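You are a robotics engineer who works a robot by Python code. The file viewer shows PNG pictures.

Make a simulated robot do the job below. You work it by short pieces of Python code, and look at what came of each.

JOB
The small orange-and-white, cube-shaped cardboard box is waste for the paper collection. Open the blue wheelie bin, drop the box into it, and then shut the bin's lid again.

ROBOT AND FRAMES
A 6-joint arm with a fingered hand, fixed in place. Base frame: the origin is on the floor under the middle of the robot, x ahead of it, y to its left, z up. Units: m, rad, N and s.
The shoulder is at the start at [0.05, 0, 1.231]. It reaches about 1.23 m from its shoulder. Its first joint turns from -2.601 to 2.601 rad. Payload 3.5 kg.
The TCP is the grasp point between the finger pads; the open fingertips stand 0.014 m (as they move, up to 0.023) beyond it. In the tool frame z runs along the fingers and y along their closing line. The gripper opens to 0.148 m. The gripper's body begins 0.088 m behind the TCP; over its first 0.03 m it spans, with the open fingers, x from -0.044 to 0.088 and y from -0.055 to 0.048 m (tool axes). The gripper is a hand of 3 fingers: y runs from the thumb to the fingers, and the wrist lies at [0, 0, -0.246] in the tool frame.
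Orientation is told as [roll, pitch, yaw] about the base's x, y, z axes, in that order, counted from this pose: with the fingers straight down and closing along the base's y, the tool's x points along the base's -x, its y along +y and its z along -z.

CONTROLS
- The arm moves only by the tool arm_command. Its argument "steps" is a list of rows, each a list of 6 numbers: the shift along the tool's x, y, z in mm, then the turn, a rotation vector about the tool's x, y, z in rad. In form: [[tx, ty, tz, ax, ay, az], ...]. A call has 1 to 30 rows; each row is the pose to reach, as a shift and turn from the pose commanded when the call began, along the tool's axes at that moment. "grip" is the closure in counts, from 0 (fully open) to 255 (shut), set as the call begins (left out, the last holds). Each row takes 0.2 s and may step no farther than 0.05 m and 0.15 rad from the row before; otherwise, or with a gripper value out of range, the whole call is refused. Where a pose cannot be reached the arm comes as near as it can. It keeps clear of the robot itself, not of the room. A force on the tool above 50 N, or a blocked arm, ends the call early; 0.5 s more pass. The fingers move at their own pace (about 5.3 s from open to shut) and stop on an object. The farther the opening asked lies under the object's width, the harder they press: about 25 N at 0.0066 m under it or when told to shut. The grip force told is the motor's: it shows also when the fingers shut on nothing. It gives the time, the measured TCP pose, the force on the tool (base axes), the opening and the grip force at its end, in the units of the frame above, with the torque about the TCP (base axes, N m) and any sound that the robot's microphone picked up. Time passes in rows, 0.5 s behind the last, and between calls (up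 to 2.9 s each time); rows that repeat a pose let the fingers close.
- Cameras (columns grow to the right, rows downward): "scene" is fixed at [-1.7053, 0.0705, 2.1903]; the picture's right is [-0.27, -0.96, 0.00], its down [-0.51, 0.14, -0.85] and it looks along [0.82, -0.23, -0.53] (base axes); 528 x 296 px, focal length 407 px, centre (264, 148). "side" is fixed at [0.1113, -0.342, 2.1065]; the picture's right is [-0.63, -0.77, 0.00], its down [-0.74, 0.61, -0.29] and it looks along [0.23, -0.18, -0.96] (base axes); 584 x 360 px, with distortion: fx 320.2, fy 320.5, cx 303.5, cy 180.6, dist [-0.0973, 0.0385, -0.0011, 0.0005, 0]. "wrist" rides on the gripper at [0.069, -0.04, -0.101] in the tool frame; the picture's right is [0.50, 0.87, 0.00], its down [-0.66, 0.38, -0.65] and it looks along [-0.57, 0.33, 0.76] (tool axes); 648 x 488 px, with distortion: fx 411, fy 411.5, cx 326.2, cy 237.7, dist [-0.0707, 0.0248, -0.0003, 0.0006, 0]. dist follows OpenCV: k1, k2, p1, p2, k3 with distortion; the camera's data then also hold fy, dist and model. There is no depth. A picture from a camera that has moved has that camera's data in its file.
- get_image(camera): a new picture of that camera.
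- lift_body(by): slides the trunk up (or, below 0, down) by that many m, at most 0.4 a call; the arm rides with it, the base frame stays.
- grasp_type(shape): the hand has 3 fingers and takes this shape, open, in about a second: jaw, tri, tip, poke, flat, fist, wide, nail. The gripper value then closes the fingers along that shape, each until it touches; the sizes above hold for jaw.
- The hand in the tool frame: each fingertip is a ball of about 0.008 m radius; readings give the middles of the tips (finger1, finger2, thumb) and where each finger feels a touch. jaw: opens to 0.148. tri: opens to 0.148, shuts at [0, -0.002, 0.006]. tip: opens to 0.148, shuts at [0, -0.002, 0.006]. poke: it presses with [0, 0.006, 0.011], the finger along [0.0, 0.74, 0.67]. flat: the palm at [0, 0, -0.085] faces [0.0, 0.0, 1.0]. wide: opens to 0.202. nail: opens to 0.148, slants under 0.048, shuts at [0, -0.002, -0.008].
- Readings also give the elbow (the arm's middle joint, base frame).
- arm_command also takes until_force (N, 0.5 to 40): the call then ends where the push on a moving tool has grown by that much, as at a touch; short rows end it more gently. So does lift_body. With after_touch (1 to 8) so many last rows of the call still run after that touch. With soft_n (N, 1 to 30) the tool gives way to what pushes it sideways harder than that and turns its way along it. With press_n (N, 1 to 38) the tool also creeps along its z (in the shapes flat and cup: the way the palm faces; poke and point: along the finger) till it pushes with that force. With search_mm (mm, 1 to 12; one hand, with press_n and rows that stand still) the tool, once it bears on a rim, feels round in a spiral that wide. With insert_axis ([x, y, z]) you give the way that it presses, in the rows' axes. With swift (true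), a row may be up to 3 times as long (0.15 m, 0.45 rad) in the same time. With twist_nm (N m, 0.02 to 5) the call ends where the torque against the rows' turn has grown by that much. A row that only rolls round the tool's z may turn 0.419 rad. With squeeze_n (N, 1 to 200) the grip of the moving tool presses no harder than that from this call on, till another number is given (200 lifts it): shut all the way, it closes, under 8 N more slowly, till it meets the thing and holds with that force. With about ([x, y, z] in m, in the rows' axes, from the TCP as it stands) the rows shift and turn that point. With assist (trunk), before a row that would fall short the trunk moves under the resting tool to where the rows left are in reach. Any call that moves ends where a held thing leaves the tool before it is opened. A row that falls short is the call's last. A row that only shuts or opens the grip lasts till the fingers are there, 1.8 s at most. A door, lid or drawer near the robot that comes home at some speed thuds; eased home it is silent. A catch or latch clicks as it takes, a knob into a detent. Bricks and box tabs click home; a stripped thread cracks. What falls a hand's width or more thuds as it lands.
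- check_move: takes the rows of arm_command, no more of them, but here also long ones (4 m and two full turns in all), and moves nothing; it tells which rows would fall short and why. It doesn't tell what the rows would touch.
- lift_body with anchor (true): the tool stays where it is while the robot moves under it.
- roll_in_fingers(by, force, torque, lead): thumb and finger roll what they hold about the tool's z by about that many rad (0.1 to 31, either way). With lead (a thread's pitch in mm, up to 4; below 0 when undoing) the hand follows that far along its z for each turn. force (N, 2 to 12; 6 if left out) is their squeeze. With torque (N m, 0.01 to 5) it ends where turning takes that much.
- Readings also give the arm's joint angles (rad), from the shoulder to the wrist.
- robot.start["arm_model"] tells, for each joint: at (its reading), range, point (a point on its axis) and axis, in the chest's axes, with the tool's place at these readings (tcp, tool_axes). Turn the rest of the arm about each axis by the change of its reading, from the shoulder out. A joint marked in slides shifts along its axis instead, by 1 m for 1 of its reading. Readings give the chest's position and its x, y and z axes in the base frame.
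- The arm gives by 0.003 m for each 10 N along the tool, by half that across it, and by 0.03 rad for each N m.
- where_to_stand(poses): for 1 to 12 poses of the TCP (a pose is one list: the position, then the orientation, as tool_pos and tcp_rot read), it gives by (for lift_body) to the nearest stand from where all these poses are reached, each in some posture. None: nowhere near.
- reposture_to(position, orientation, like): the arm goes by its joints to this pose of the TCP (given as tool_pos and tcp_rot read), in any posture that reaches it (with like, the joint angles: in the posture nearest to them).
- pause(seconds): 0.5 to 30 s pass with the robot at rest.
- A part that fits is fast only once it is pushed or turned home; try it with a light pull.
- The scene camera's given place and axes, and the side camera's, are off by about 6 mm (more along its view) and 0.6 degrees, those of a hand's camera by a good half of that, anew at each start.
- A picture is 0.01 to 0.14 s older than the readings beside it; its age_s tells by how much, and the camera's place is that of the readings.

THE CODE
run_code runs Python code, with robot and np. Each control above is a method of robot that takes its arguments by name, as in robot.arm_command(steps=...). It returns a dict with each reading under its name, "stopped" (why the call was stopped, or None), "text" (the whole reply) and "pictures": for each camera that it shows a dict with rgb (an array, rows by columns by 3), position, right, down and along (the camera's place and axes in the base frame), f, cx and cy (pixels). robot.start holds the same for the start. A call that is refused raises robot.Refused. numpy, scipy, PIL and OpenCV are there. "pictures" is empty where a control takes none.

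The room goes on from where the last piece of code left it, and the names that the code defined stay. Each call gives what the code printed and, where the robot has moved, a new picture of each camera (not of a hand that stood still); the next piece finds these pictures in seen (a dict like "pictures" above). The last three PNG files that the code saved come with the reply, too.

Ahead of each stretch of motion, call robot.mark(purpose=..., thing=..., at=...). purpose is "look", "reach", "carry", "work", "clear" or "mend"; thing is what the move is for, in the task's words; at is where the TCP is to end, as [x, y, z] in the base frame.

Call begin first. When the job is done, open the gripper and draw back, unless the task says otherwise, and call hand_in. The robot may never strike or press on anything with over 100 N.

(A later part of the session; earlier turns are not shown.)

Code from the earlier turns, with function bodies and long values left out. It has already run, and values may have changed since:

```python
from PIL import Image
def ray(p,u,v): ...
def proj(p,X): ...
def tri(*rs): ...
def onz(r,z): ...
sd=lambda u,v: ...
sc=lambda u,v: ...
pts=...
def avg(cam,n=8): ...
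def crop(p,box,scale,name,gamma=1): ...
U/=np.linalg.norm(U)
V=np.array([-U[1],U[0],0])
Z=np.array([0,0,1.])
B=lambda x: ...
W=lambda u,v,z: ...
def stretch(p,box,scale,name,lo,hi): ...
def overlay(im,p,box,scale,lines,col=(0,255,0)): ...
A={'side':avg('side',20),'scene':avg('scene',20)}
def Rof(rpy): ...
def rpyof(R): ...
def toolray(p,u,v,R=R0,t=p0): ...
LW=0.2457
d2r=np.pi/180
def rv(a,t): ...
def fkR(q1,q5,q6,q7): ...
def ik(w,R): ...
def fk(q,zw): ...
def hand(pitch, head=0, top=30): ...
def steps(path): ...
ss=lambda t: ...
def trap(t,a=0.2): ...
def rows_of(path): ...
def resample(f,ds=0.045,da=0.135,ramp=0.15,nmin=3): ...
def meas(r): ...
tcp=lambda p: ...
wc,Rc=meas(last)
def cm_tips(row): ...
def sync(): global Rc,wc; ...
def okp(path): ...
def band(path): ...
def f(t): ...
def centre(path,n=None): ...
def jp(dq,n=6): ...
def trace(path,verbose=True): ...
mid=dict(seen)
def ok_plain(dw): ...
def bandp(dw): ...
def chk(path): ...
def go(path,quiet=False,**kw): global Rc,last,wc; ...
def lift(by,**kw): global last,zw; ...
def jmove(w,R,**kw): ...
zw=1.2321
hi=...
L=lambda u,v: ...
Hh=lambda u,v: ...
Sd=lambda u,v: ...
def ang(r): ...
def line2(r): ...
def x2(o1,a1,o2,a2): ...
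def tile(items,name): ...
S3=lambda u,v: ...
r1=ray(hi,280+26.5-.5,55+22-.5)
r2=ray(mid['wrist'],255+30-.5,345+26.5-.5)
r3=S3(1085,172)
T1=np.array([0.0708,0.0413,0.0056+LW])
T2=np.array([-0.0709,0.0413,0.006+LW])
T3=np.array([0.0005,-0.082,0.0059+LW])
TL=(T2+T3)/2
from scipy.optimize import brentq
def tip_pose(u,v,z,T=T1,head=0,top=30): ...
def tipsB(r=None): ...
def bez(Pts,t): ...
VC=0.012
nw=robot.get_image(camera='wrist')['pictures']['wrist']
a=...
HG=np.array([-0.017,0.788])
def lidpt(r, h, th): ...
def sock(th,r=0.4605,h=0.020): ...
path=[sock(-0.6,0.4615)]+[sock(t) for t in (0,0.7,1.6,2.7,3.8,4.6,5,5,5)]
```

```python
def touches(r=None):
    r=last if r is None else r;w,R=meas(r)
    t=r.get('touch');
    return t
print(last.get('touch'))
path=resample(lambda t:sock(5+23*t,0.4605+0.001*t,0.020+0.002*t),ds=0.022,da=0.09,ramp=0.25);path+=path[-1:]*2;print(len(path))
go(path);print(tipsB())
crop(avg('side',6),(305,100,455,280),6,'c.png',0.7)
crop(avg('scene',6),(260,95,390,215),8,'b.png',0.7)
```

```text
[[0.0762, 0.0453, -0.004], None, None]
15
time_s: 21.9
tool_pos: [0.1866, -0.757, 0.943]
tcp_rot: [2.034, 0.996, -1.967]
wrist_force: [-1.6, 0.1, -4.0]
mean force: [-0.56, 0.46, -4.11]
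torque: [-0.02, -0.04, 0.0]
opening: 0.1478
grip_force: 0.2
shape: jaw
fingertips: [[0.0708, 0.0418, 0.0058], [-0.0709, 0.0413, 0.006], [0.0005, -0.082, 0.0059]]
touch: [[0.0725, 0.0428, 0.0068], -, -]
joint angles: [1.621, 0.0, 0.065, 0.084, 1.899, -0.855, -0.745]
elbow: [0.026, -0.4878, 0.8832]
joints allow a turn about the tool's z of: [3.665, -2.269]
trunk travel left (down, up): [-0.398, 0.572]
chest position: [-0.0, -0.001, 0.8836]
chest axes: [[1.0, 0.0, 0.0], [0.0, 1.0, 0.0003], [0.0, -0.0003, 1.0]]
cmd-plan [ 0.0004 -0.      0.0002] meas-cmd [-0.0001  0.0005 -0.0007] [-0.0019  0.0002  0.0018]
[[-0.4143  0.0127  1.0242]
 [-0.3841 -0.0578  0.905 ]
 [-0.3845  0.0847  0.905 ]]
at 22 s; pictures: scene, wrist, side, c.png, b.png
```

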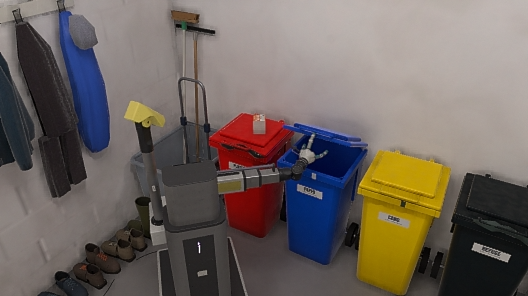

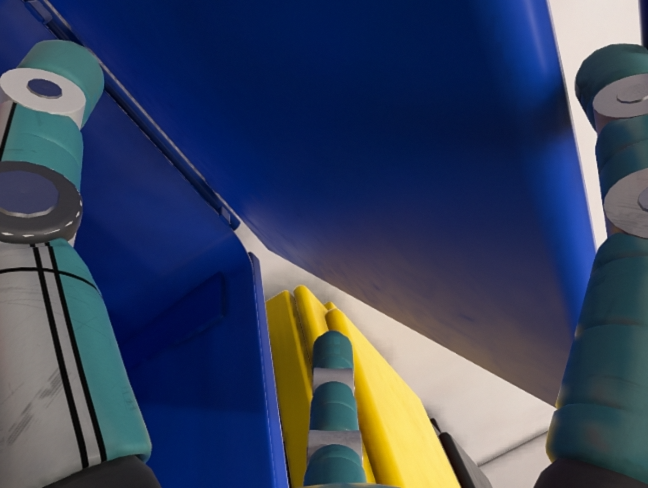

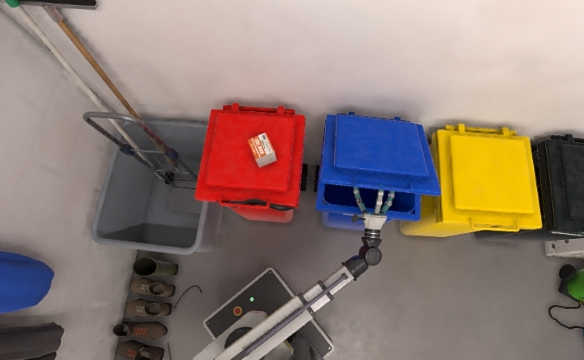

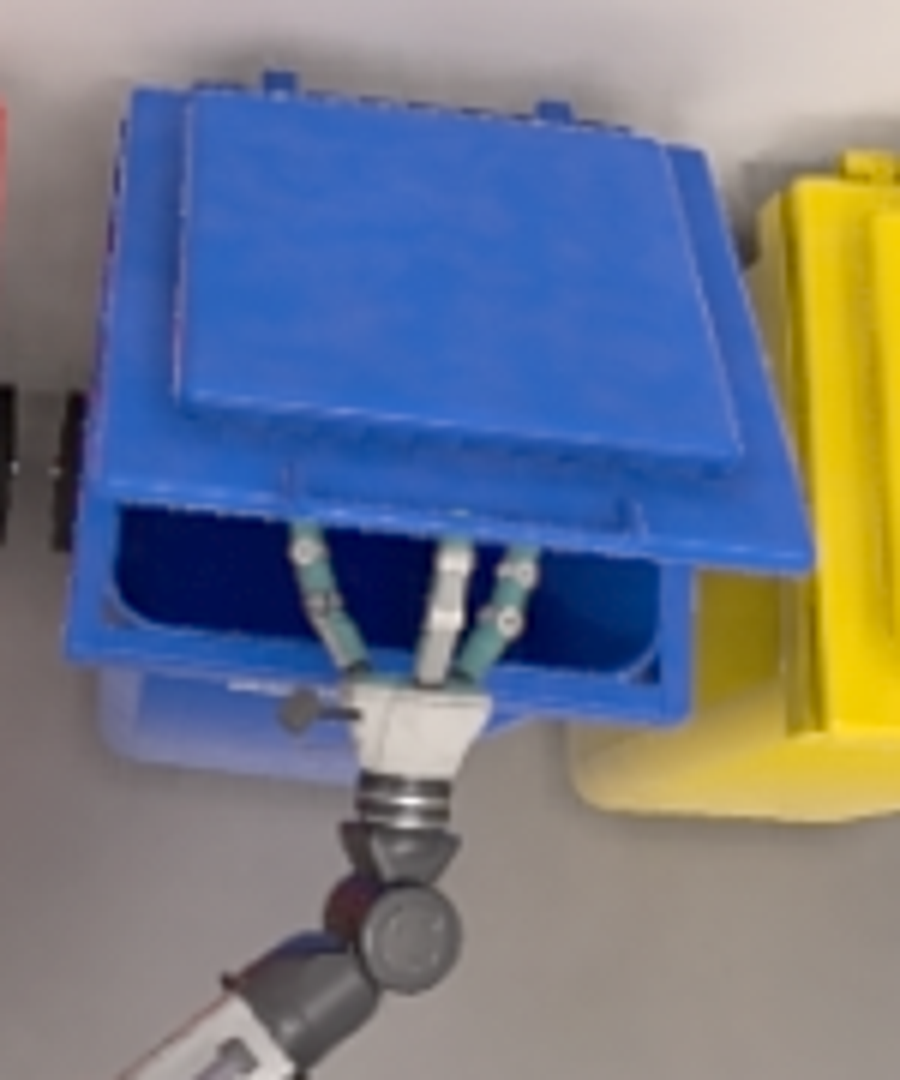

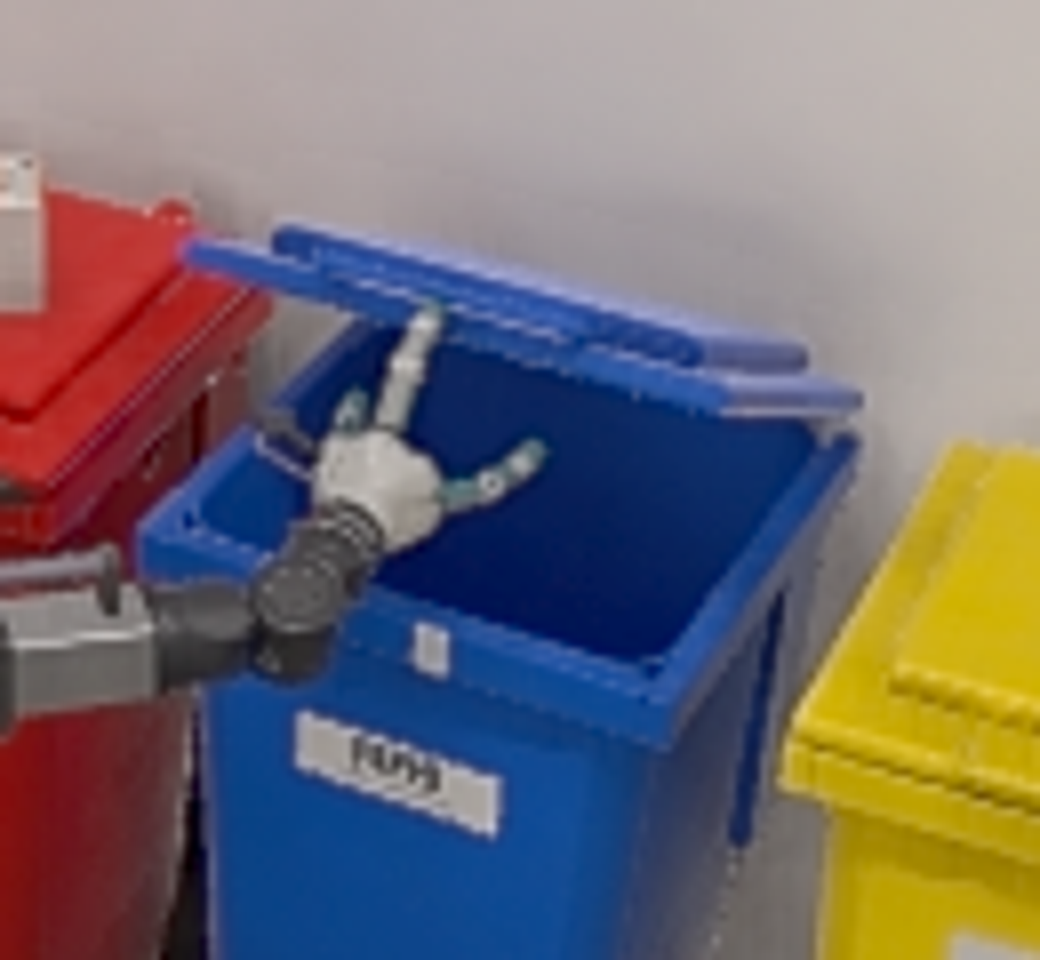

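```python
w28=avg('wrist',4)
o=B(w28['position'])[[0,2]];print(o)
e=[ang(ray(w28,*p)) for p in ((548,2),(570,115),(594,240))];b=[ang(ray(w28,*p)) for p in ((639,2),(645,38))];print(e,b)
tp=tipsB()[0][[0,2]];d=tp-o;print('tip ang',np.degrees(np.arctan2(d[1],d[0])),np.linalg.norm(d))
def onv(r,v):
    o,d=r;return o+d*(v-B(o)[1])/(d@V)
for p in ((275,253),(400,320),(550,404)): print(B(onv(ray(w28,*p),-0.205)))
s28=avg('side',6);c28=avg('scene',6)
for a,b in (((100,490),(186,255)),((810,565),(722,398))):
    x,e=tri(ray(s28,305+a[0]/6-.5,100+a[1]/6-.5),ray(c28,260+b[0]/8-.5,95+b[1]/8-.5));q=B(x)[[0,2]]-HG;print(B(x),e,np.linalg.norm(q),np.degrees(np.arctan2(q[1],-q[0])))
def lidlines(th):
    P3=lambda r,h,v:W(lidpt(r,h,th)[0],v,lidpt(r,h,th)[1])
    seg=lambda a,b:[a+(b-a)*t for t in np.linspace(0,1,12)]
    out=[]
    for h in (0.0,0.026):
        c=[P3(0.025,h,0.227),P3(0.449,h,0.227),P3(0.449,h,-0.205),P3(0.025,h,-0.205)]
        out+=[seg(c[i],c[(i+1)%4]) for i in range(4)]
    out.append(seg(P3(0.467,0.0345,0.11),P3(0.467,0.0345,-0.088)))
    return out
def show(p,box,s,th,name):
    a=(255*(p['rgb']/255.)**0.7).astype(np.uint8);im=Image.fromarray(a).crop(box);im=im.resize((im.width*s,im.height*s),Image.BICUBIC)
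    ls=[]
    for l in lidlines(th):
        l=[x for x in l if (x-p['position'])@p['along']>0.55*np.linalg.norm(x-p['position'])]
        if len(l)>1: ls.append(l)
    overlay(im,p,box,s,ls).save(name)
show(w28,(0,0,648,488),2,28,'a.png');show(s28,(305,100,455,240),7,28,'b.png')
```

```text
[-0.5078  0.9583]
[np.float64(32.630367522552476), np.float64(32.505924320336), np.float64(32.58845795722501)] [np.float64(41.34784080465482), np.float64(41.68056493883019)]
tip ang 35.147630321407156 0.11440642022748815
[-0.061  -0.205   0.8191]
[-0.2643 -0.205   0.9271]
[-0.3869 -0.205   0.9893]
[-0.4049  0.217   0.9983] [0.006989412055856165, 0.006989412055856472] 0.44124553651691434 28.463610145310376
[-0.4102 -0.21    1.0054] [0.0032973542447654438, 0.003297354244765336] 0.4493133591684697 28.938085451839633
at 22 s; pictures: a.png, b.png
```

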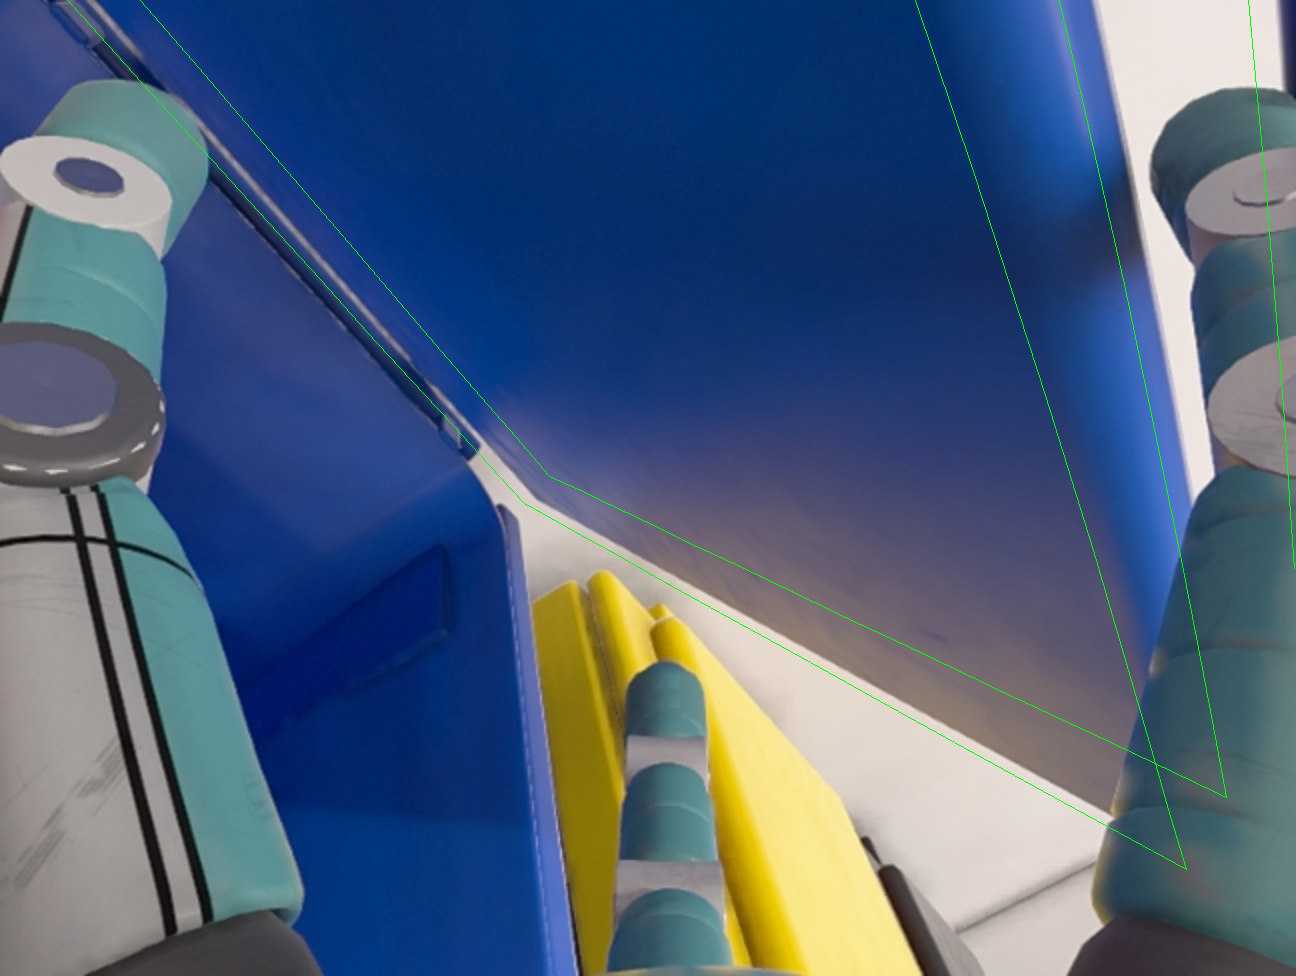

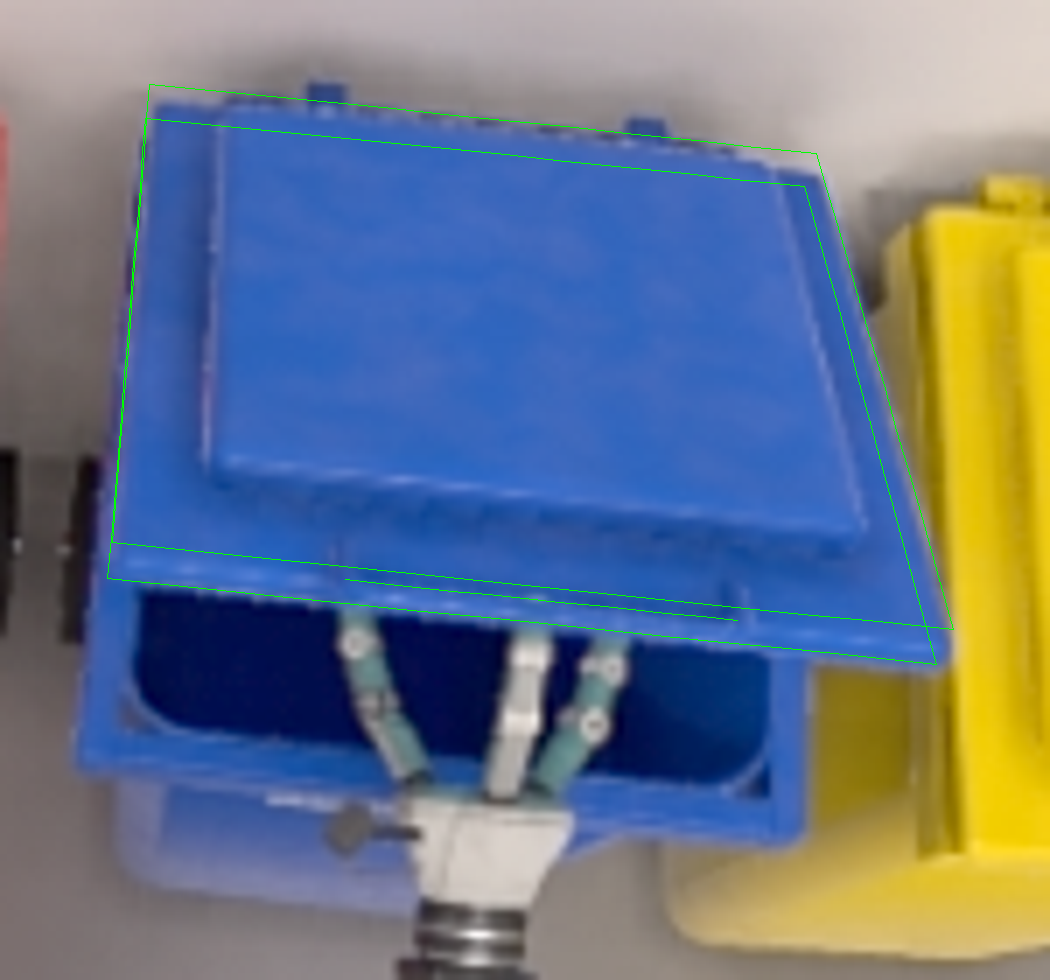

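```python
def lidco(p,th):
    q=np.array([p[0],p[2]])-HG;c,s=np.cos(th*d2r),np.sin(th*d2r);return np.array([-q[0]*c+q[1]*s,q[0]*s+q[1]*c])
sk=lambda t:sock(t,0.4615,0.022)
lowco=lambda t:lidco(B(sk(t)[0]+sk(t)[1]@TL),t)
tht=brentq(lambda t:lowco(t)[1]+0.006,30,45);rt=lowco(tht)[0];print(tht,rt)
zmax=zw+(hand(53)@TL)[2];print(zmax)
def push(th):
    z0=lidpt(rt,-0.006,th)[1];k=0.004
    z=-k*np.log(np.exp(-(z0-1)/k)+np.exp(-(zmax-1)/k))+1
    r=(z-HG[1]+0.006*np.cos(th*d2r))/np.sin(th*d2r);p=lidpt(r,-0.006,th)
    return tip_pose(p[0],VC,p[1],TL)
arc=lambda th:sk(th) if th<tht else push(th)
for th in (28,35,40,43,45,47,50,55,60,70,78,90):
    w,R=arc(th);print(th,B(w),ik(w,R),lidco(B(w+R@T1),th),lidco(B(w+R@TL),th))
path=resample(lambda t:arc(28+50*t),ds=0.02,da=0.07,ramp=0.15);path+=path[-1:]*3;print(len(path))
assert len(path)<=30
go(path);print(tipsB())
show(avg('side',4),(290,20,490,240),5,78,'b.png');show(avg('scene',4),(260,50,400,210),7,78,'c.png')
```

```text
39.77113261860862 0.3421153588764837
1.0603073723781355
28 [-0.6382  0.0124  0.8838] [ 1.6234  0.5884  1.8967 -0.8549 -0.7418] [0.4615 0.022 ] [ 0.3792 -0.0689]
35 [-0.5693  0.0124  0.8838] [ 1.5437  0.637   2.2121 -0.8588 -0.9773] [0.4615 0.022 ] [ 0.3531 -0.0354]
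40 [-0.5081  0.012   0.8838] [ 1.4831  0.6834  2.4438 -0.9071 -1.1571] [0.4617 0.021 ] [ 0.3421 -0.006 ]
43 [-0.4887  0.012   0.8838] [ 1.4655  0.6985  2.5154 -0.934  -1.2116] [0.464  0.0072] [ 0.3421 -0.006 ]
45 [-0.4749  0.012   0.8838] [ 1.4534  0.7094  2.5609 -0.9536 -1.2462] [ 0.4647 -0.0021] [ 0.3421 -0.006 ]
47 [-0.4606  0.012   0.8838] [ 1.4413  0.7208  2.6044 -0.9744 -1.2796] [ 0.4646 -0.0113] [ 0.3421 -0.006 ]
50 [-0.438   0.012   0.8838] [ 1.4228  0.7389  2.6656 -1.0073 -1.3266] [ 0.4631 -0.0249] [ 0.342 -0.006]
55 [-0.3992  0.012   0.8838] [ 1.3933  0.7707  2.7357 -1.0454 -1.3858] [ 0.452  -0.0435] [ 0.3353 -0.006 ]
60 [-0.3651  0.012   0.8838] [ 1.3692  0.7991  2.7531 -1.0407 -1.4137] [ 0.4306 -0.0542] [ 0.3179 -0.006 ]
70 [-0.3064  0.012   0.8838] [ 1.3317  0.849   2.7739 -1.027  -1.4543] [ 0.3946 -0.0731] [ 0.292 -0.006]
78 [-0.2649  0.012   0.8838] [ 1.3078  0.8849  2.7876 -1.0185 -1.4806] [ 0.372  -0.0867] [ 0.2797 -0.006 ]
90 [-0.2069  0.012   0.8838] [ 1.2774  0.9359  2.8054 -1.0082 -1.5143] [ 0.3458 -0.1041] [ 0.2723 -0.006 ]
26
time_s: 27.5
tool_pos: [0.3803, -0.9574, 1.0794]
tcp_rot: [2.778, 0.544, -1.422]
wrist_force: [-5.4, 5.4, -1.0]
mean force: [-4.23, 5.36, 0.15]
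torque: [0.04, 0.18, -0.03]
opening: 0.1477
grip_force: 0.1
shape: jaw
fingertips: [[0.0714, 0.0403, 0.0058], [-0.0693, 0.0405, 0.0065], [0.0004, -0.0812, 0.0065]]
touch: [-, [-0.0796, 0.0401, 0.011], [-0.0051, -0.0877, 0.0121]]
joint angles: [1.309, 0.0, 0.211, 0.23, 2.784, -1.021, -1.48]
elbow: [0.2522, -0.7556, 0.8844]
joints allow a turn about the tool's z of: [4.363, -1.396]
trunk travel left (down, up): [-0.398, 0.572]
chest position: [-0.0003, -0.0004, 0.8836]
chest axes: [[1.0, -0.0001, 0.0004], [0.0001, 1.0, -0.0004], [-0.0004, 0.0004, 1.0]]
cmd-plan [-0.0006 -0.0003 -0.0002] meas-cmd [-0.0032  0.0019 -0.0007] [-0.0047  0.0021  0.0009]
[[-0.1833  0.0125  1.1333]
 [-0.0855 -0.0583  1.0611]
 [-0.0852  0.0819  1.0601]]
at 27 s; pictures: scene, wrist, side, b.png, c.png
```

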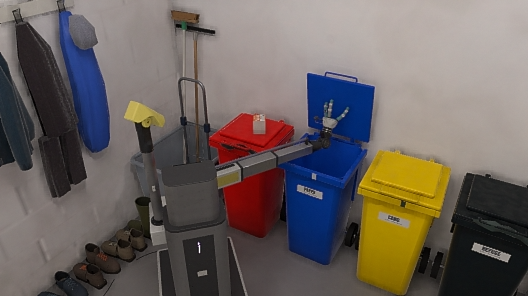

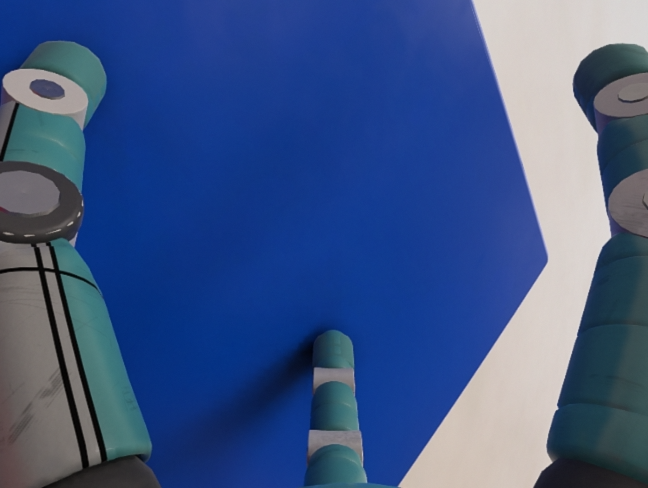

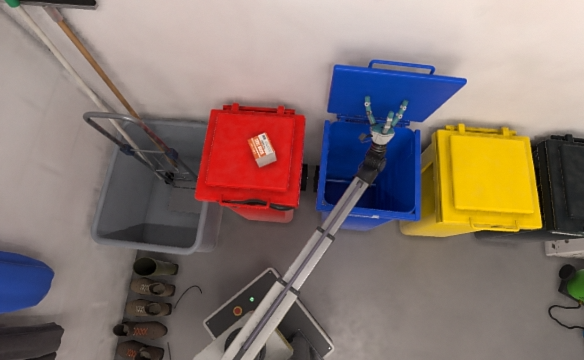

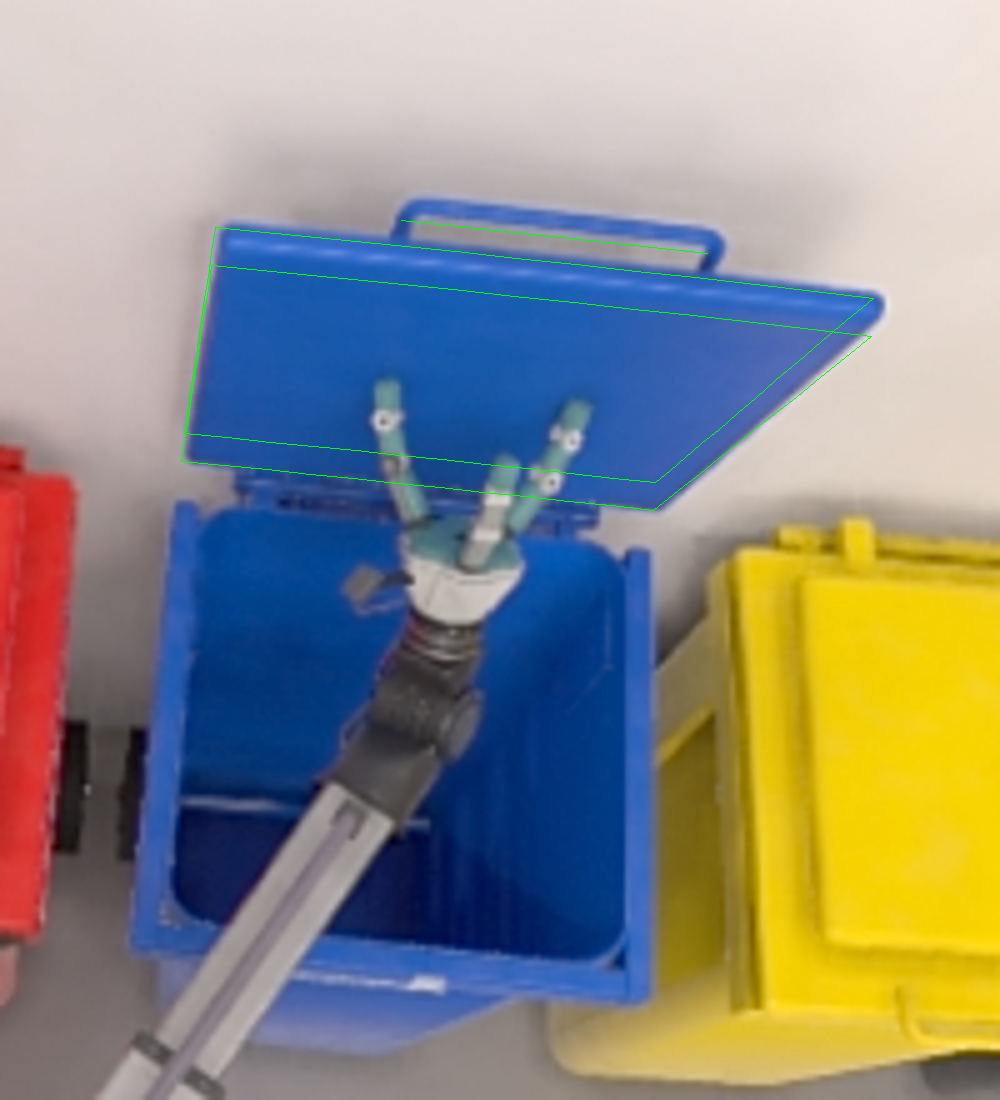

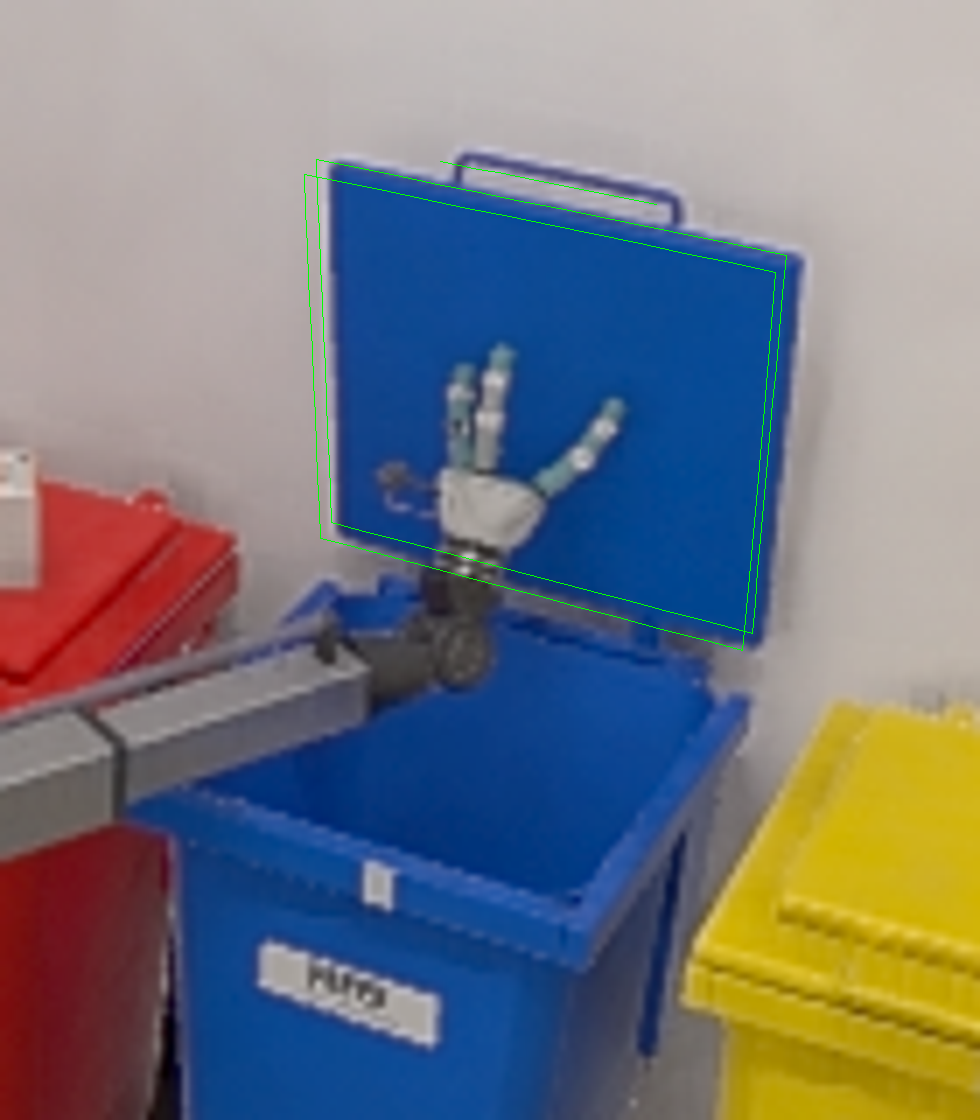

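```python
s78=avg('side',6);c78=avg('scene',6);w78=avg('wrist',3)
a=np.array([wc[0],wc[1],zw]);Ra=Rc.copy()
path=resample(lambda t:(a+(-0.065*U+0.02*V)*t*t*0+(-0.065*U)*t,Ra),ds=0.012,ramp=0.35);print(len(path))
robot.mark(purpose='clear',thing="blue wheelie bin's lid",at=tcp(path[-1]))
go(path);print(tipsB())
show(avg('side',4),(290,20,490,240),5,78,'b.png')
```

```text
9
time_s: 29.8
tool_pos: [0.337, -0.9129, 1.078]
tcp_rot: [2.78, 0.545, -1.421]
wrist_force: [1.1, 0.0, 0.4]
torque: [0.0, -0.01, -0.01]
opening: 0.1476
grip_force: 0.0
shape: jaw
fingertips: [[0.0714, 0.0403, 0.0058], [-0.0709, 0.0412, 0.0057], [-0.0003, -0.0832, 0.0056]]
joint angles: [1.347, 0.0, 0.185, 0.202, 2.765, -1.035, -1.44]
elbow: [0.2116, -0.7097, 0.8809]
joints allow a turn about the tool's z of: [0.0, 0.0]
trunk travel left (down, up): [-0.398, 0.572]
chest position: [-0.0, -0.0008, 0.8836]
chest axes: [[1.0, -0.0001, 0.0], [0.0001, 1.0, 0.0001], [0.0, -0.0001, 1.0]]
cmd-plan [0.0003 0.0002 0.0006] meas-cmd [-0.001   0.0001 -0.0029] [-0.0033  0.0006  0.0009]
[[-0.2454  0.0126  1.1318]
 [-0.1472 -0.0595  1.0583]
 [-0.1466  0.0836  1.0572]]
at 30 s; pictures: scene, wrist, side, b.png
```

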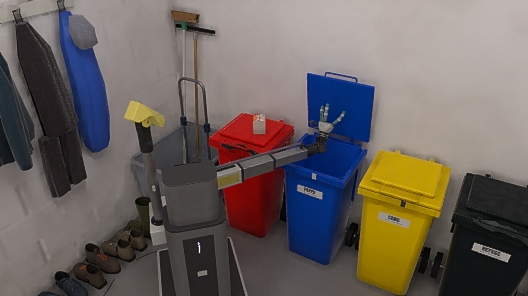

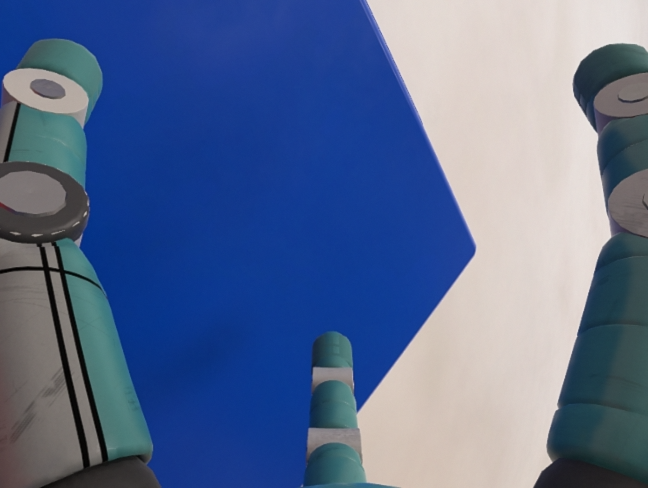

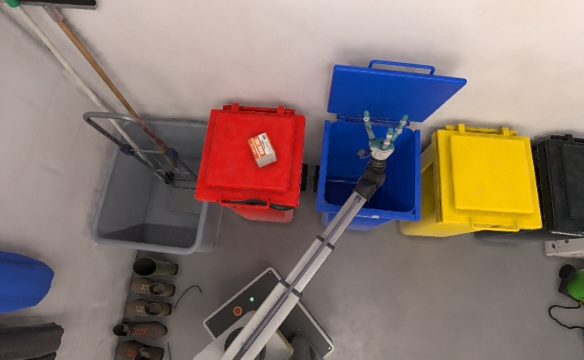

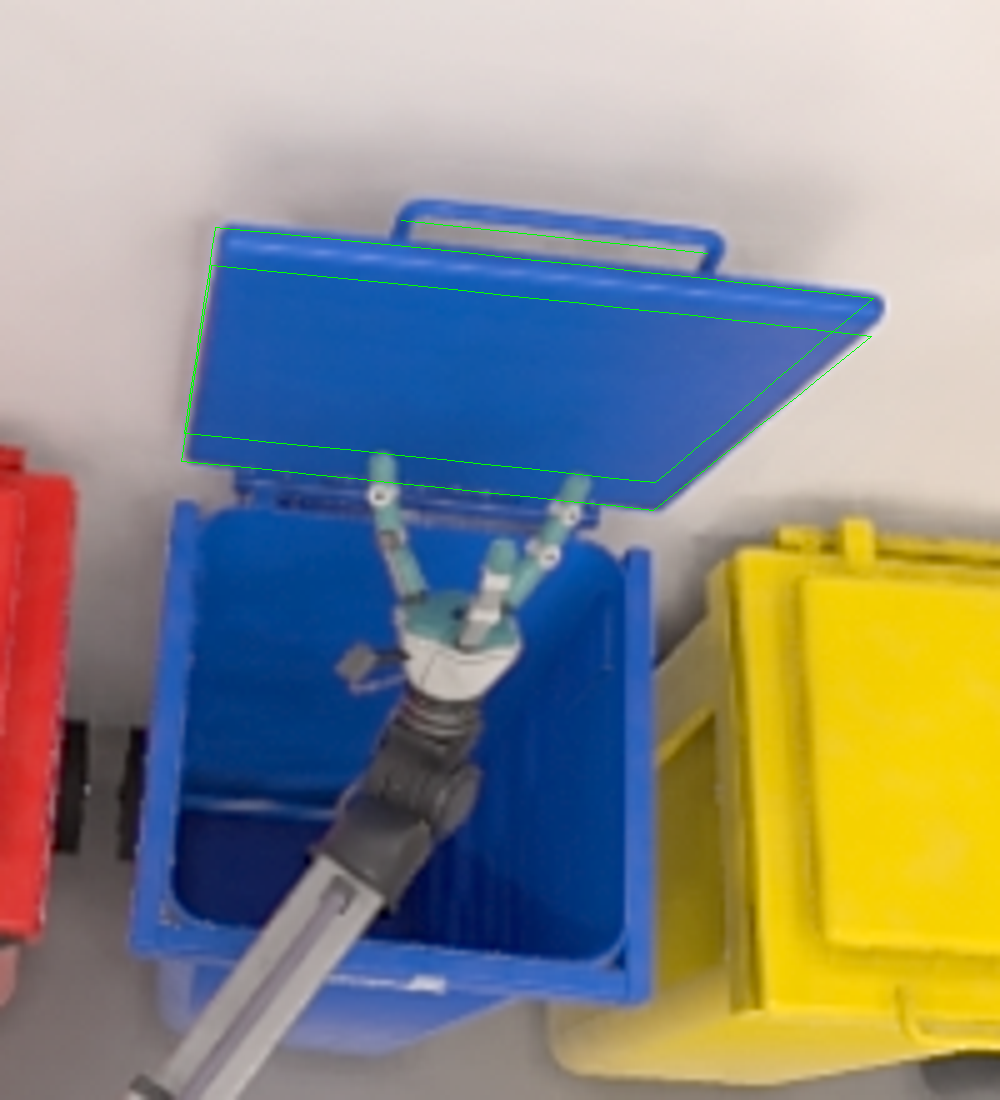

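```python
crop(A['side'],(240,125,285,175),20,'a.png',0.9)
crop(mid['wrist'],(290,0,480,60),7,'b.png',0.9)
for uv,sp in (((311,18),(398,437)),((398,37),(483,402))):
    x,e=tri(ray(mid['wrist'],*uv),sd(*sp));print(B(x),e)
for uv in ((311,18),(398,37),(453,24)): print(B(onz(ray(mid['wrist'],*uv),0.84)))
for k in ('box top1','box top2','box top3','box top4'): print(k,B(onz(sd(*pts[k][0]),0.94)))
for k in ('box bot3','box bot4'): print(k,B(onz(sd(*pts[k][0]),0.84)))
```

```text
[-0.3384  0.4403  0.8899] [0.034006234618164016, 0.034006234618163864]
[-0.3364  0.4027  0.9712] [0.0035411057675528257, 0.003541105767552867]
[-0.2853  0.4212  0.84  ]
[-0.1335  0.4673  0.84  ]
[-0.0117  0.5386  0.84  ]
box top1 [-0.2505  0.5301  0.94  ]
box top2 [-0.2102  0.4634  0.94  ]
box top3 [-0.2902  0.4167  0.94  ]
box top4 [-0.3285  0.484   0.94  ]
box bot3 [-0.2876  0.4166  0.84  ]
box bot4 [-0.3263  0.4835  0.84  ]
at 30 s; pictures: a.png, b.png
```

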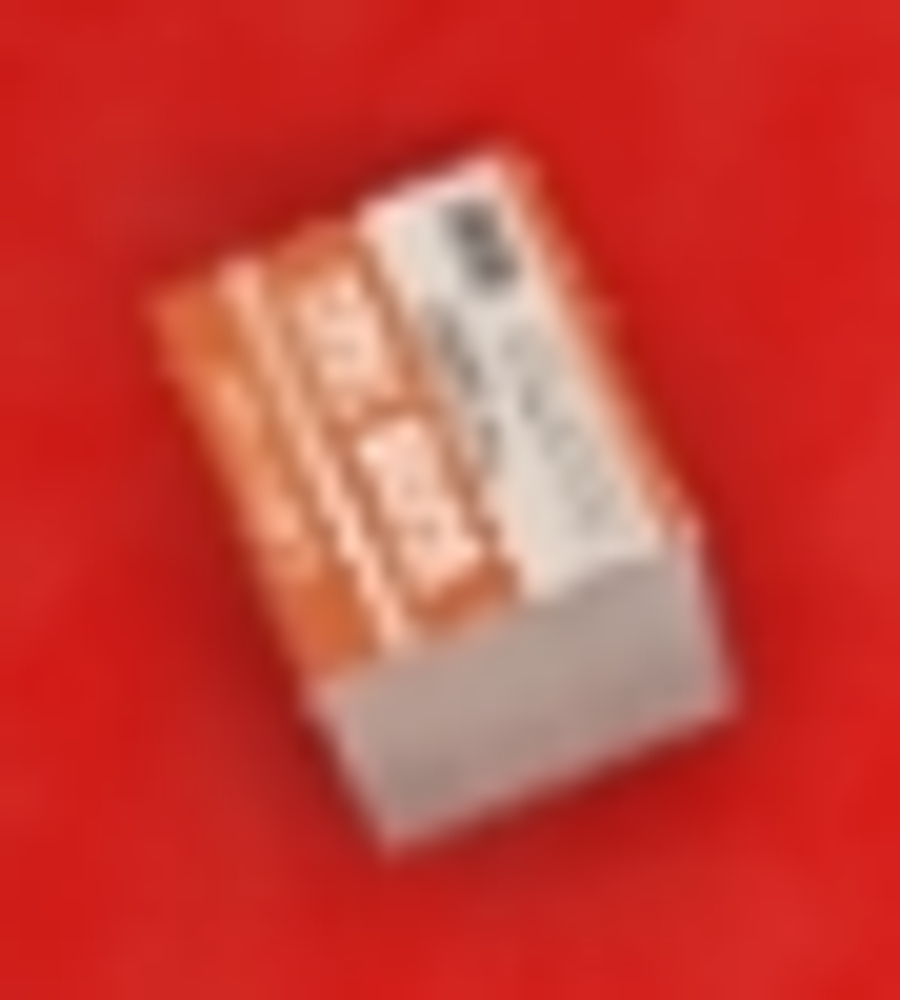

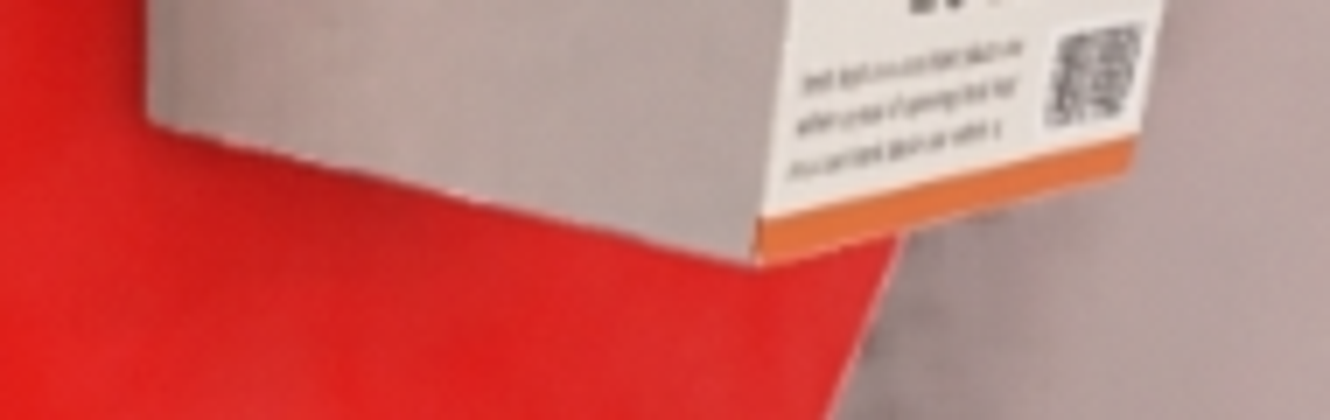

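```python
print([B(onz(ray(mid['wrist'],*uv),0.94)) for uv in ((398,37),(453,24))])
BC=W(-0.268,0.476,0.89);AX=np.cos(30.4*d2r)*U+np.sin(30.4*d2r)*V;AY=np.cross(Z,AX)
Rg=np.array([np.cross(AX,-Z),AX,-Z]).T
def handpts(w,R):
    out=[]
    for a in (30,150,-90):
        e=np.array([np.cos(a*d2r),np.sin(a*d2r),0])
        for r,z in ((0.082,0.006),(0.078,-0.014),(0.072,-0.03),(0.065,-0.046),(0.05,-0.068),(0.04,-0.09),(0.04,-0.13)): out.append(w+R@(e*r+[0,0,LW+z]))
    out.append(w+R@np.array([0.076,-0.044,LW-0.101]));return np.array(out)
def dbox(p):
    q=np.abs(np.array([(p-BC)@AX,(p-BC)@AY,(p-BC)@Z]).T)-[0.046,0.039,0.05];return np.linalg.norm(np.maximum(q,0),axis=1).min()-0.01
def dlid(p,th=78):
    out=[]
    for x in p:
        b=B(x);r,h=lidco(b,th);q=np.abs(np.array([r-0.245,h-0.025,b[1]-0.011]))-[0.225,0.025,0.218];out.append(np.linalg.norm(np.maximum(q,0)))
    return min(out)-0.01
def plan_box(z):
    a=np.array([wc[0],wc[1],z]);e=BC-0.105*AX;e[2]=z
    qa=ik(a,Rc);cp=[a,W(-0.45,0.1,z),e-0.17*AX,e];qb=ik(bez(cp,0.8),Rg)
    def f(t):
        w=bez(cp,t)
        if t>=0.8: return w,Rg
        s=1-(1-t/0.8)**1.6;q=qa+(qb-qa)*s
        return w,fkR(q[0],q[2],q[3],q[4])
    return resample(f,0.045,0.14,0.18)
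pp=plan_box(1.162);print(len(pp))
for w,R in pp[::2]: hp=handpts(w,R);print(B(np.array(tcp((w,R)))).round(3),round(dbox(hp),3),round(dlid(hp),3),round(hp[:,2].min(),3),ik(w,R))
assert min(dbox(handpts(*p)) for p in pp)>0.015 and min(dlid(handpts(*p)) for p in pp)>0.02
robot.mark(purpose='reach',thing='small orange-and-white cardboard box',at=[float(BC[0]),float(BC[1]),0.916])
if lift(1.162-zw):
    go(plan_box(zw));print(tipsB())
crop(avg('side',4),(190,100,340,260),6,'c.png',0.8)
```

```text
[array([-0.2887,  0.4207,  0.94  ]), array([-0.2085,  0.4677,  0.94  ])]
28
[-0.182  0.015  1.357] 0.47 0.075 1.242 [ 1.3465  0.8277  2.7506 -1.0357 -1.4322]
[-0.182  0.045  1.35 ] 0.452 0.068 1.234 [ 1.3453  0.8187  2.6322 -1.0648 -1.3867]
[-0.185  0.104  1.326] 0.415 0.051 1.217 [ 1.3412  0.8002  2.404  -1.1296 -1.3056]
[-0.196  0.173  1.284] 0.345 0.037 1.19 [ 1.3329  0.7763  2.1298 -1.2177 -1.2231]
[-0.216  0.233  1.231] 0.261 0.033 1.161 [ 1.3203  0.7517  1.8652 -1.3051 -1.1608]
[-0.244  0.281  1.17 ] 0.182 0.066 1.097 [ 1.3027  0.7267  1.6045 -1.384  -1.1144]
[-0.278  0.316  1.107] 0.123 0.117 1.034 [ 1.279   0.7014  1.3433 -1.4483 -1.0779]
[-0.316  0.336  1.046] 0.113 0.171 0.98 [ 1.2478  0.6765  1.0791 -1.4942 -1.0431]
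[-0.356  0.343  0.993] 0.111 0.221 0.937 [ 1.2069  0.6525  0.8115 -1.5216 -1.0003]
[-0.393  0.34   0.952] 0.097 0.263 0.911 [ 1.153   0.631   0.5414 -1.5351 -0.9385]
[-0.422  0.334  0.925] 0.11 0.295 0.902 [ 1.0797  0.6148  0.27   -1.545  -0.8458]
[-0.428  0.347  0.916] 0.107 0.306 0.909 [ 0.9632  0.6153  0.0146 -1.568  -0.7003]
[-0.39   0.4    0.916] 0.053 0.289 0.91 [ 0.8668  0.6479 -0.0002 -1.5707 -0.602 ]
[-0.362  0.421  0.916] 0.026 0.276 0.91 [ 0.8327  0.6743 -0.0002 -1.5707 -0.5679]
time_s: 33.4
tool_pos: [0.3368, -0.9128, 1.3581]
tcp_rot: [2.782, 0.545, -1.421]
wrist_force: [0.2, 0.5, 0.8]
torque: [0.03, 0.01, 0.04]
opening: 0.1476
grip_force: 0.0
shape: jaw
fingertips: [[0.0714, 0.0403, 0.0058], [-0.0709, 0.0412, 0.0057], [-0.0003, -0.0832, 0.0056]]
joint angles: [1.347, 0.0, 0.185, 0.204, 2.766, -1.035, -1.44]
elbow: [0.2135, -0.7113, 1.1629]
trunk travel left (down, up): [-0.676, 0.294]
chest position: [0.0005, 0.0006, 1.1613]
chest axes: [[1.0, 0.0, 0.0], [0.0, 1.0, 0.0001], [0.0, -0.0001, 1.0]]
wc [ 0.2344 -0.808   1.1606] meas-cmd [-0.0009  0.0002  0.0008] [-0.0011  0.001  -0.0002]
time_s: 39.6
tool_pos: [0.51, -0.4992, 0.9161]
tcp_rot: [0.001, -0.001, -1.84]
wrist_force: [-0.4, -0.8, 0.0]
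torque: [0.0, -0.02, -0.02]
opening: 0.1476
grip_force: 0.0
shape: jaw
fingertips: [[0.0714, 0.0403, 0.0058], [-0.0709, 0.0412, 0.0057], [-0.0003, -0.0832, 0.0056]]
joint angles: [0.827, 0.0, 0.112, 0.127, 0.002, -1.569, -0.559]
elbow: [0.44, -0.426, 1.1599]
joints allow a turn about the tool's z of: [3.491, -2.443]
trunk travel left (down, up): [-0.676, 0.294]
chest position: [-0.0, 0.0004, 1.1614]
chest axes: [[1.0, 0.0, 0.0], [0.0, 1.0, 0.0001], [0.0, -0.0001, 1.0]]
cmd-plan [ 0.0004  0.0002 -0.0007] meas-cmd [0.0015 0.0008 0.001 ] [-0.0012 -0.001  -0.0046]
[[-0.3586  0.5068  0.9103]
 [-0.2864  0.3842  0.9105]
 [-0.4294  0.3828  0.9104]]
at 40 s; pictures: scene, wrist, side, c.png
```

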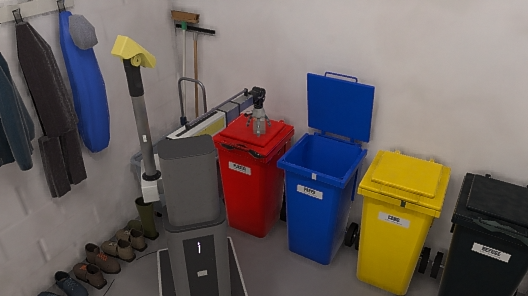

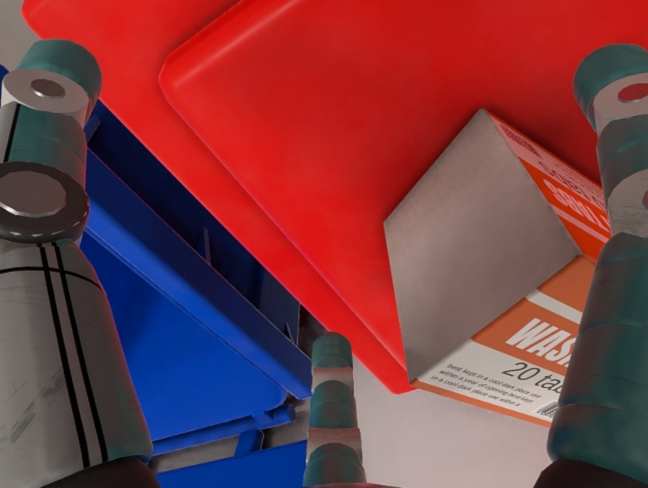

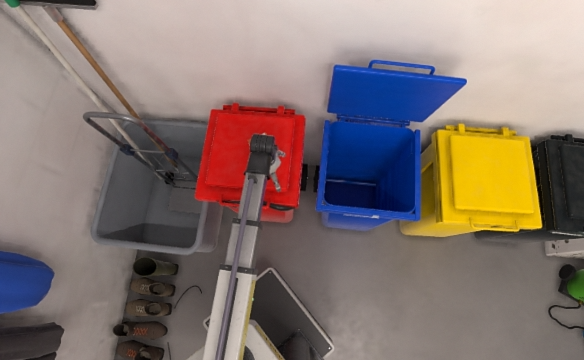

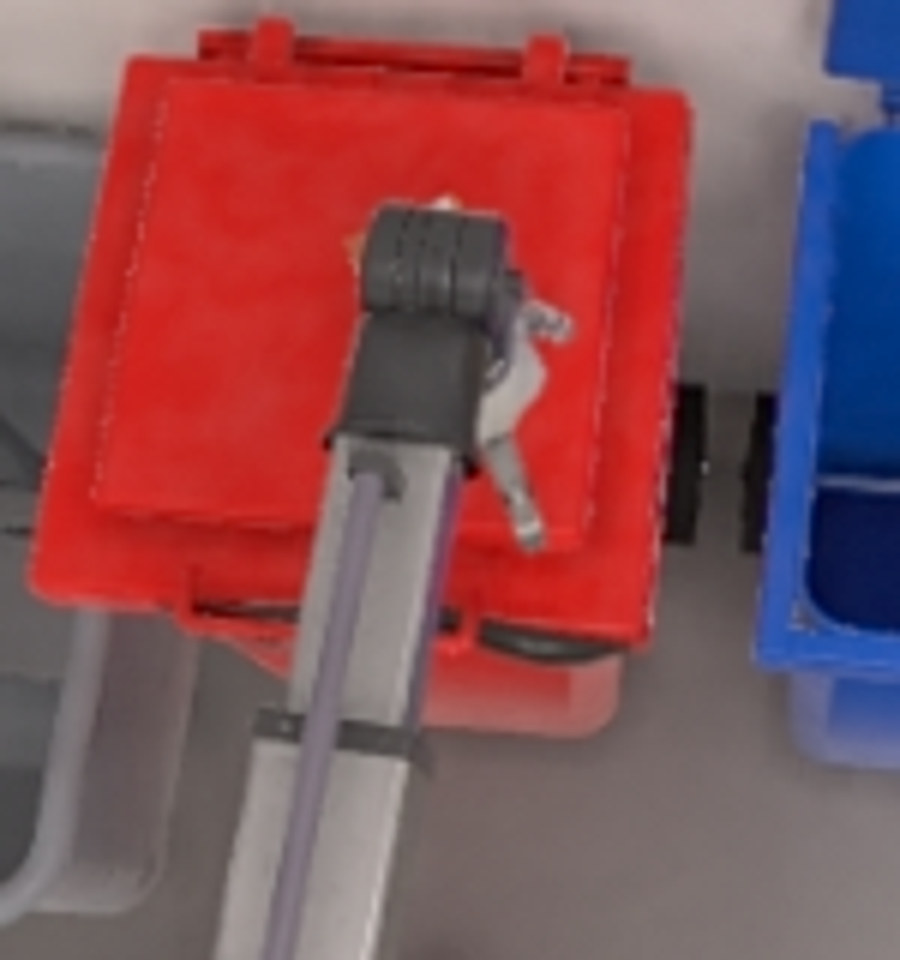

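```python
pb=robot.get_image(camera='wrist')['pictures']['wrist']
bc=lambda x:np.array([(x-BC)@AX,(x-BC)@AY,x[2]])
c3=tri(ray(pb,385,222),ray(mid['wrist'],311,18));c3t=tri(ray(pb,409,387),ray(mid['wrist'],398,37));print(bc(c3[0]),c3[1],bc(c3t[0]),c3t[1])
q=np.array([bc(onz(ray(pb,*uv),z)) for uv,z in (((385,222),0.84),((483,108),0.84),((409,387),0.94),((580,254),0.94))]);print(q)
off=np.array([q[:,0].mean()+0.046,q[:,1].mean()]);print(off)
assert np.abs(off).max()<0.008
G=BC+0.6*(off[0]*AX+off[1]*AY)
a=np.array([wc[0],wc[1],zw]);e=np.array([G[0],G[1],zw])
path=resample(lambda t:(a+(e-a)*t,Rg),ds=0.022,ramp=0.3)
if go(path):
    go([path[-1]]*12,grip=255,squeeze_n=18)
```

```text
[-0.0415 -0.0381  0.8374] [0.0013797246133815323, 0.0013797246133816078] [-0.0439 -0.0376  0.9379] [0.0007661701636007414, 0.0007661701636010559]
[[-0.044  -0.0352  0.84  ]
 [-0.0431  0.0412  0.84  ]
 [-0.0477 -0.0337  0.94  ]
 [-0.0489  0.0417  0.94  ]]
[0.     0.0035]
short: row 3 (row 3: the arm can't take that pose from this posture; short by 0.011 m and 0.0 rad)
short: row 4 (row 4: the arm can't take that pose from this posture; short by 0.008 m and 0.0 rad)
time_s: 42.9
tool_pos: [0.6115, -0.5251, 0.9157]
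tcp_rot: [0.001, -0.001, -1.84]
wrist_force: [0.5, 0.1, 0.5]
torque: [-0.04, 0.02, 0.03]
opening: 0.1476
grip_force: 0.0
shape: jaw
fingertips: [[0.0714, 0.0403, 0.0058], [-0.0709, 0.0412, 0.0057], [-0.0003, -0.0832, 0.0056]]
joint angles: [0.752, 0.0, 0.155, 0.171, 0.002, -1.569, -0.485]
elbow: [0.5353, -0.4568, 1.1627]
joints allow a turn about the tool's z of: [0.0, 0.0]
trunk travel left (down, up): [-0.676, 0.294]
chest position: [-0.0, 0.0005, 1.1614]
chest axes: [[1.0, 0.0, 0.0], [0.0, 1.0, 0.0], [0.0, 0.0, 1.0]]
cmd-plan [ 0.      0.0002 -0.    ] meas-cmd [ 0.0015  0.0004 -0.0001] [-0.001  -0.0005 -0.0047]
time_s: 48.5
tool_pos: [0.6111, -0.525, 0.9158]
tcp_rot: [0.001, -0.001, -1.84]
wrist_force: [-0.1, 0.8, 0.2]
mean force: [-1.17, 0.48, 0.05]
torque: [0.01, 0.01, -0.01]
opening: 0.0852
grip_force: 17.8
shape: jaw
fingertips: [[0.0381, 0.0222, 0.0055], [-0.0511, 0.0277, 0.0059], [-0.0001, -0.0508, 0.0062]]
touch: [[0.0339, 0.0215, 0.0054], [-0.0456, 0.0284, 0.0058], [-0.0001, -0.0446, 0.0069]]
joint angles: [0.754, 0.0, 0.155, 0.171, 0.002, -1.569, -0.485]
elbow: [0.5353, -0.4568, 1.1627]
joints allow a turn about the tool's z of: [3.491, -2.443]
trunk travel left (down, up): [-0.676, 0.294]
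chest position: [-0.0, 0.0005, 1.1614]
chest axes: [[1.0, 0.0, 0.0], [0.0, 1.0, 0.0], [0.0, 0.0, 1.0]]
cmd-plan [0.0002 0.0002 0.    ] meas-cmd [ 0.0009  0.0005 -0.    ] [-0.0014 -0.0008 -0.0044]
at 48 s; pictures: scene, wrist, side
```

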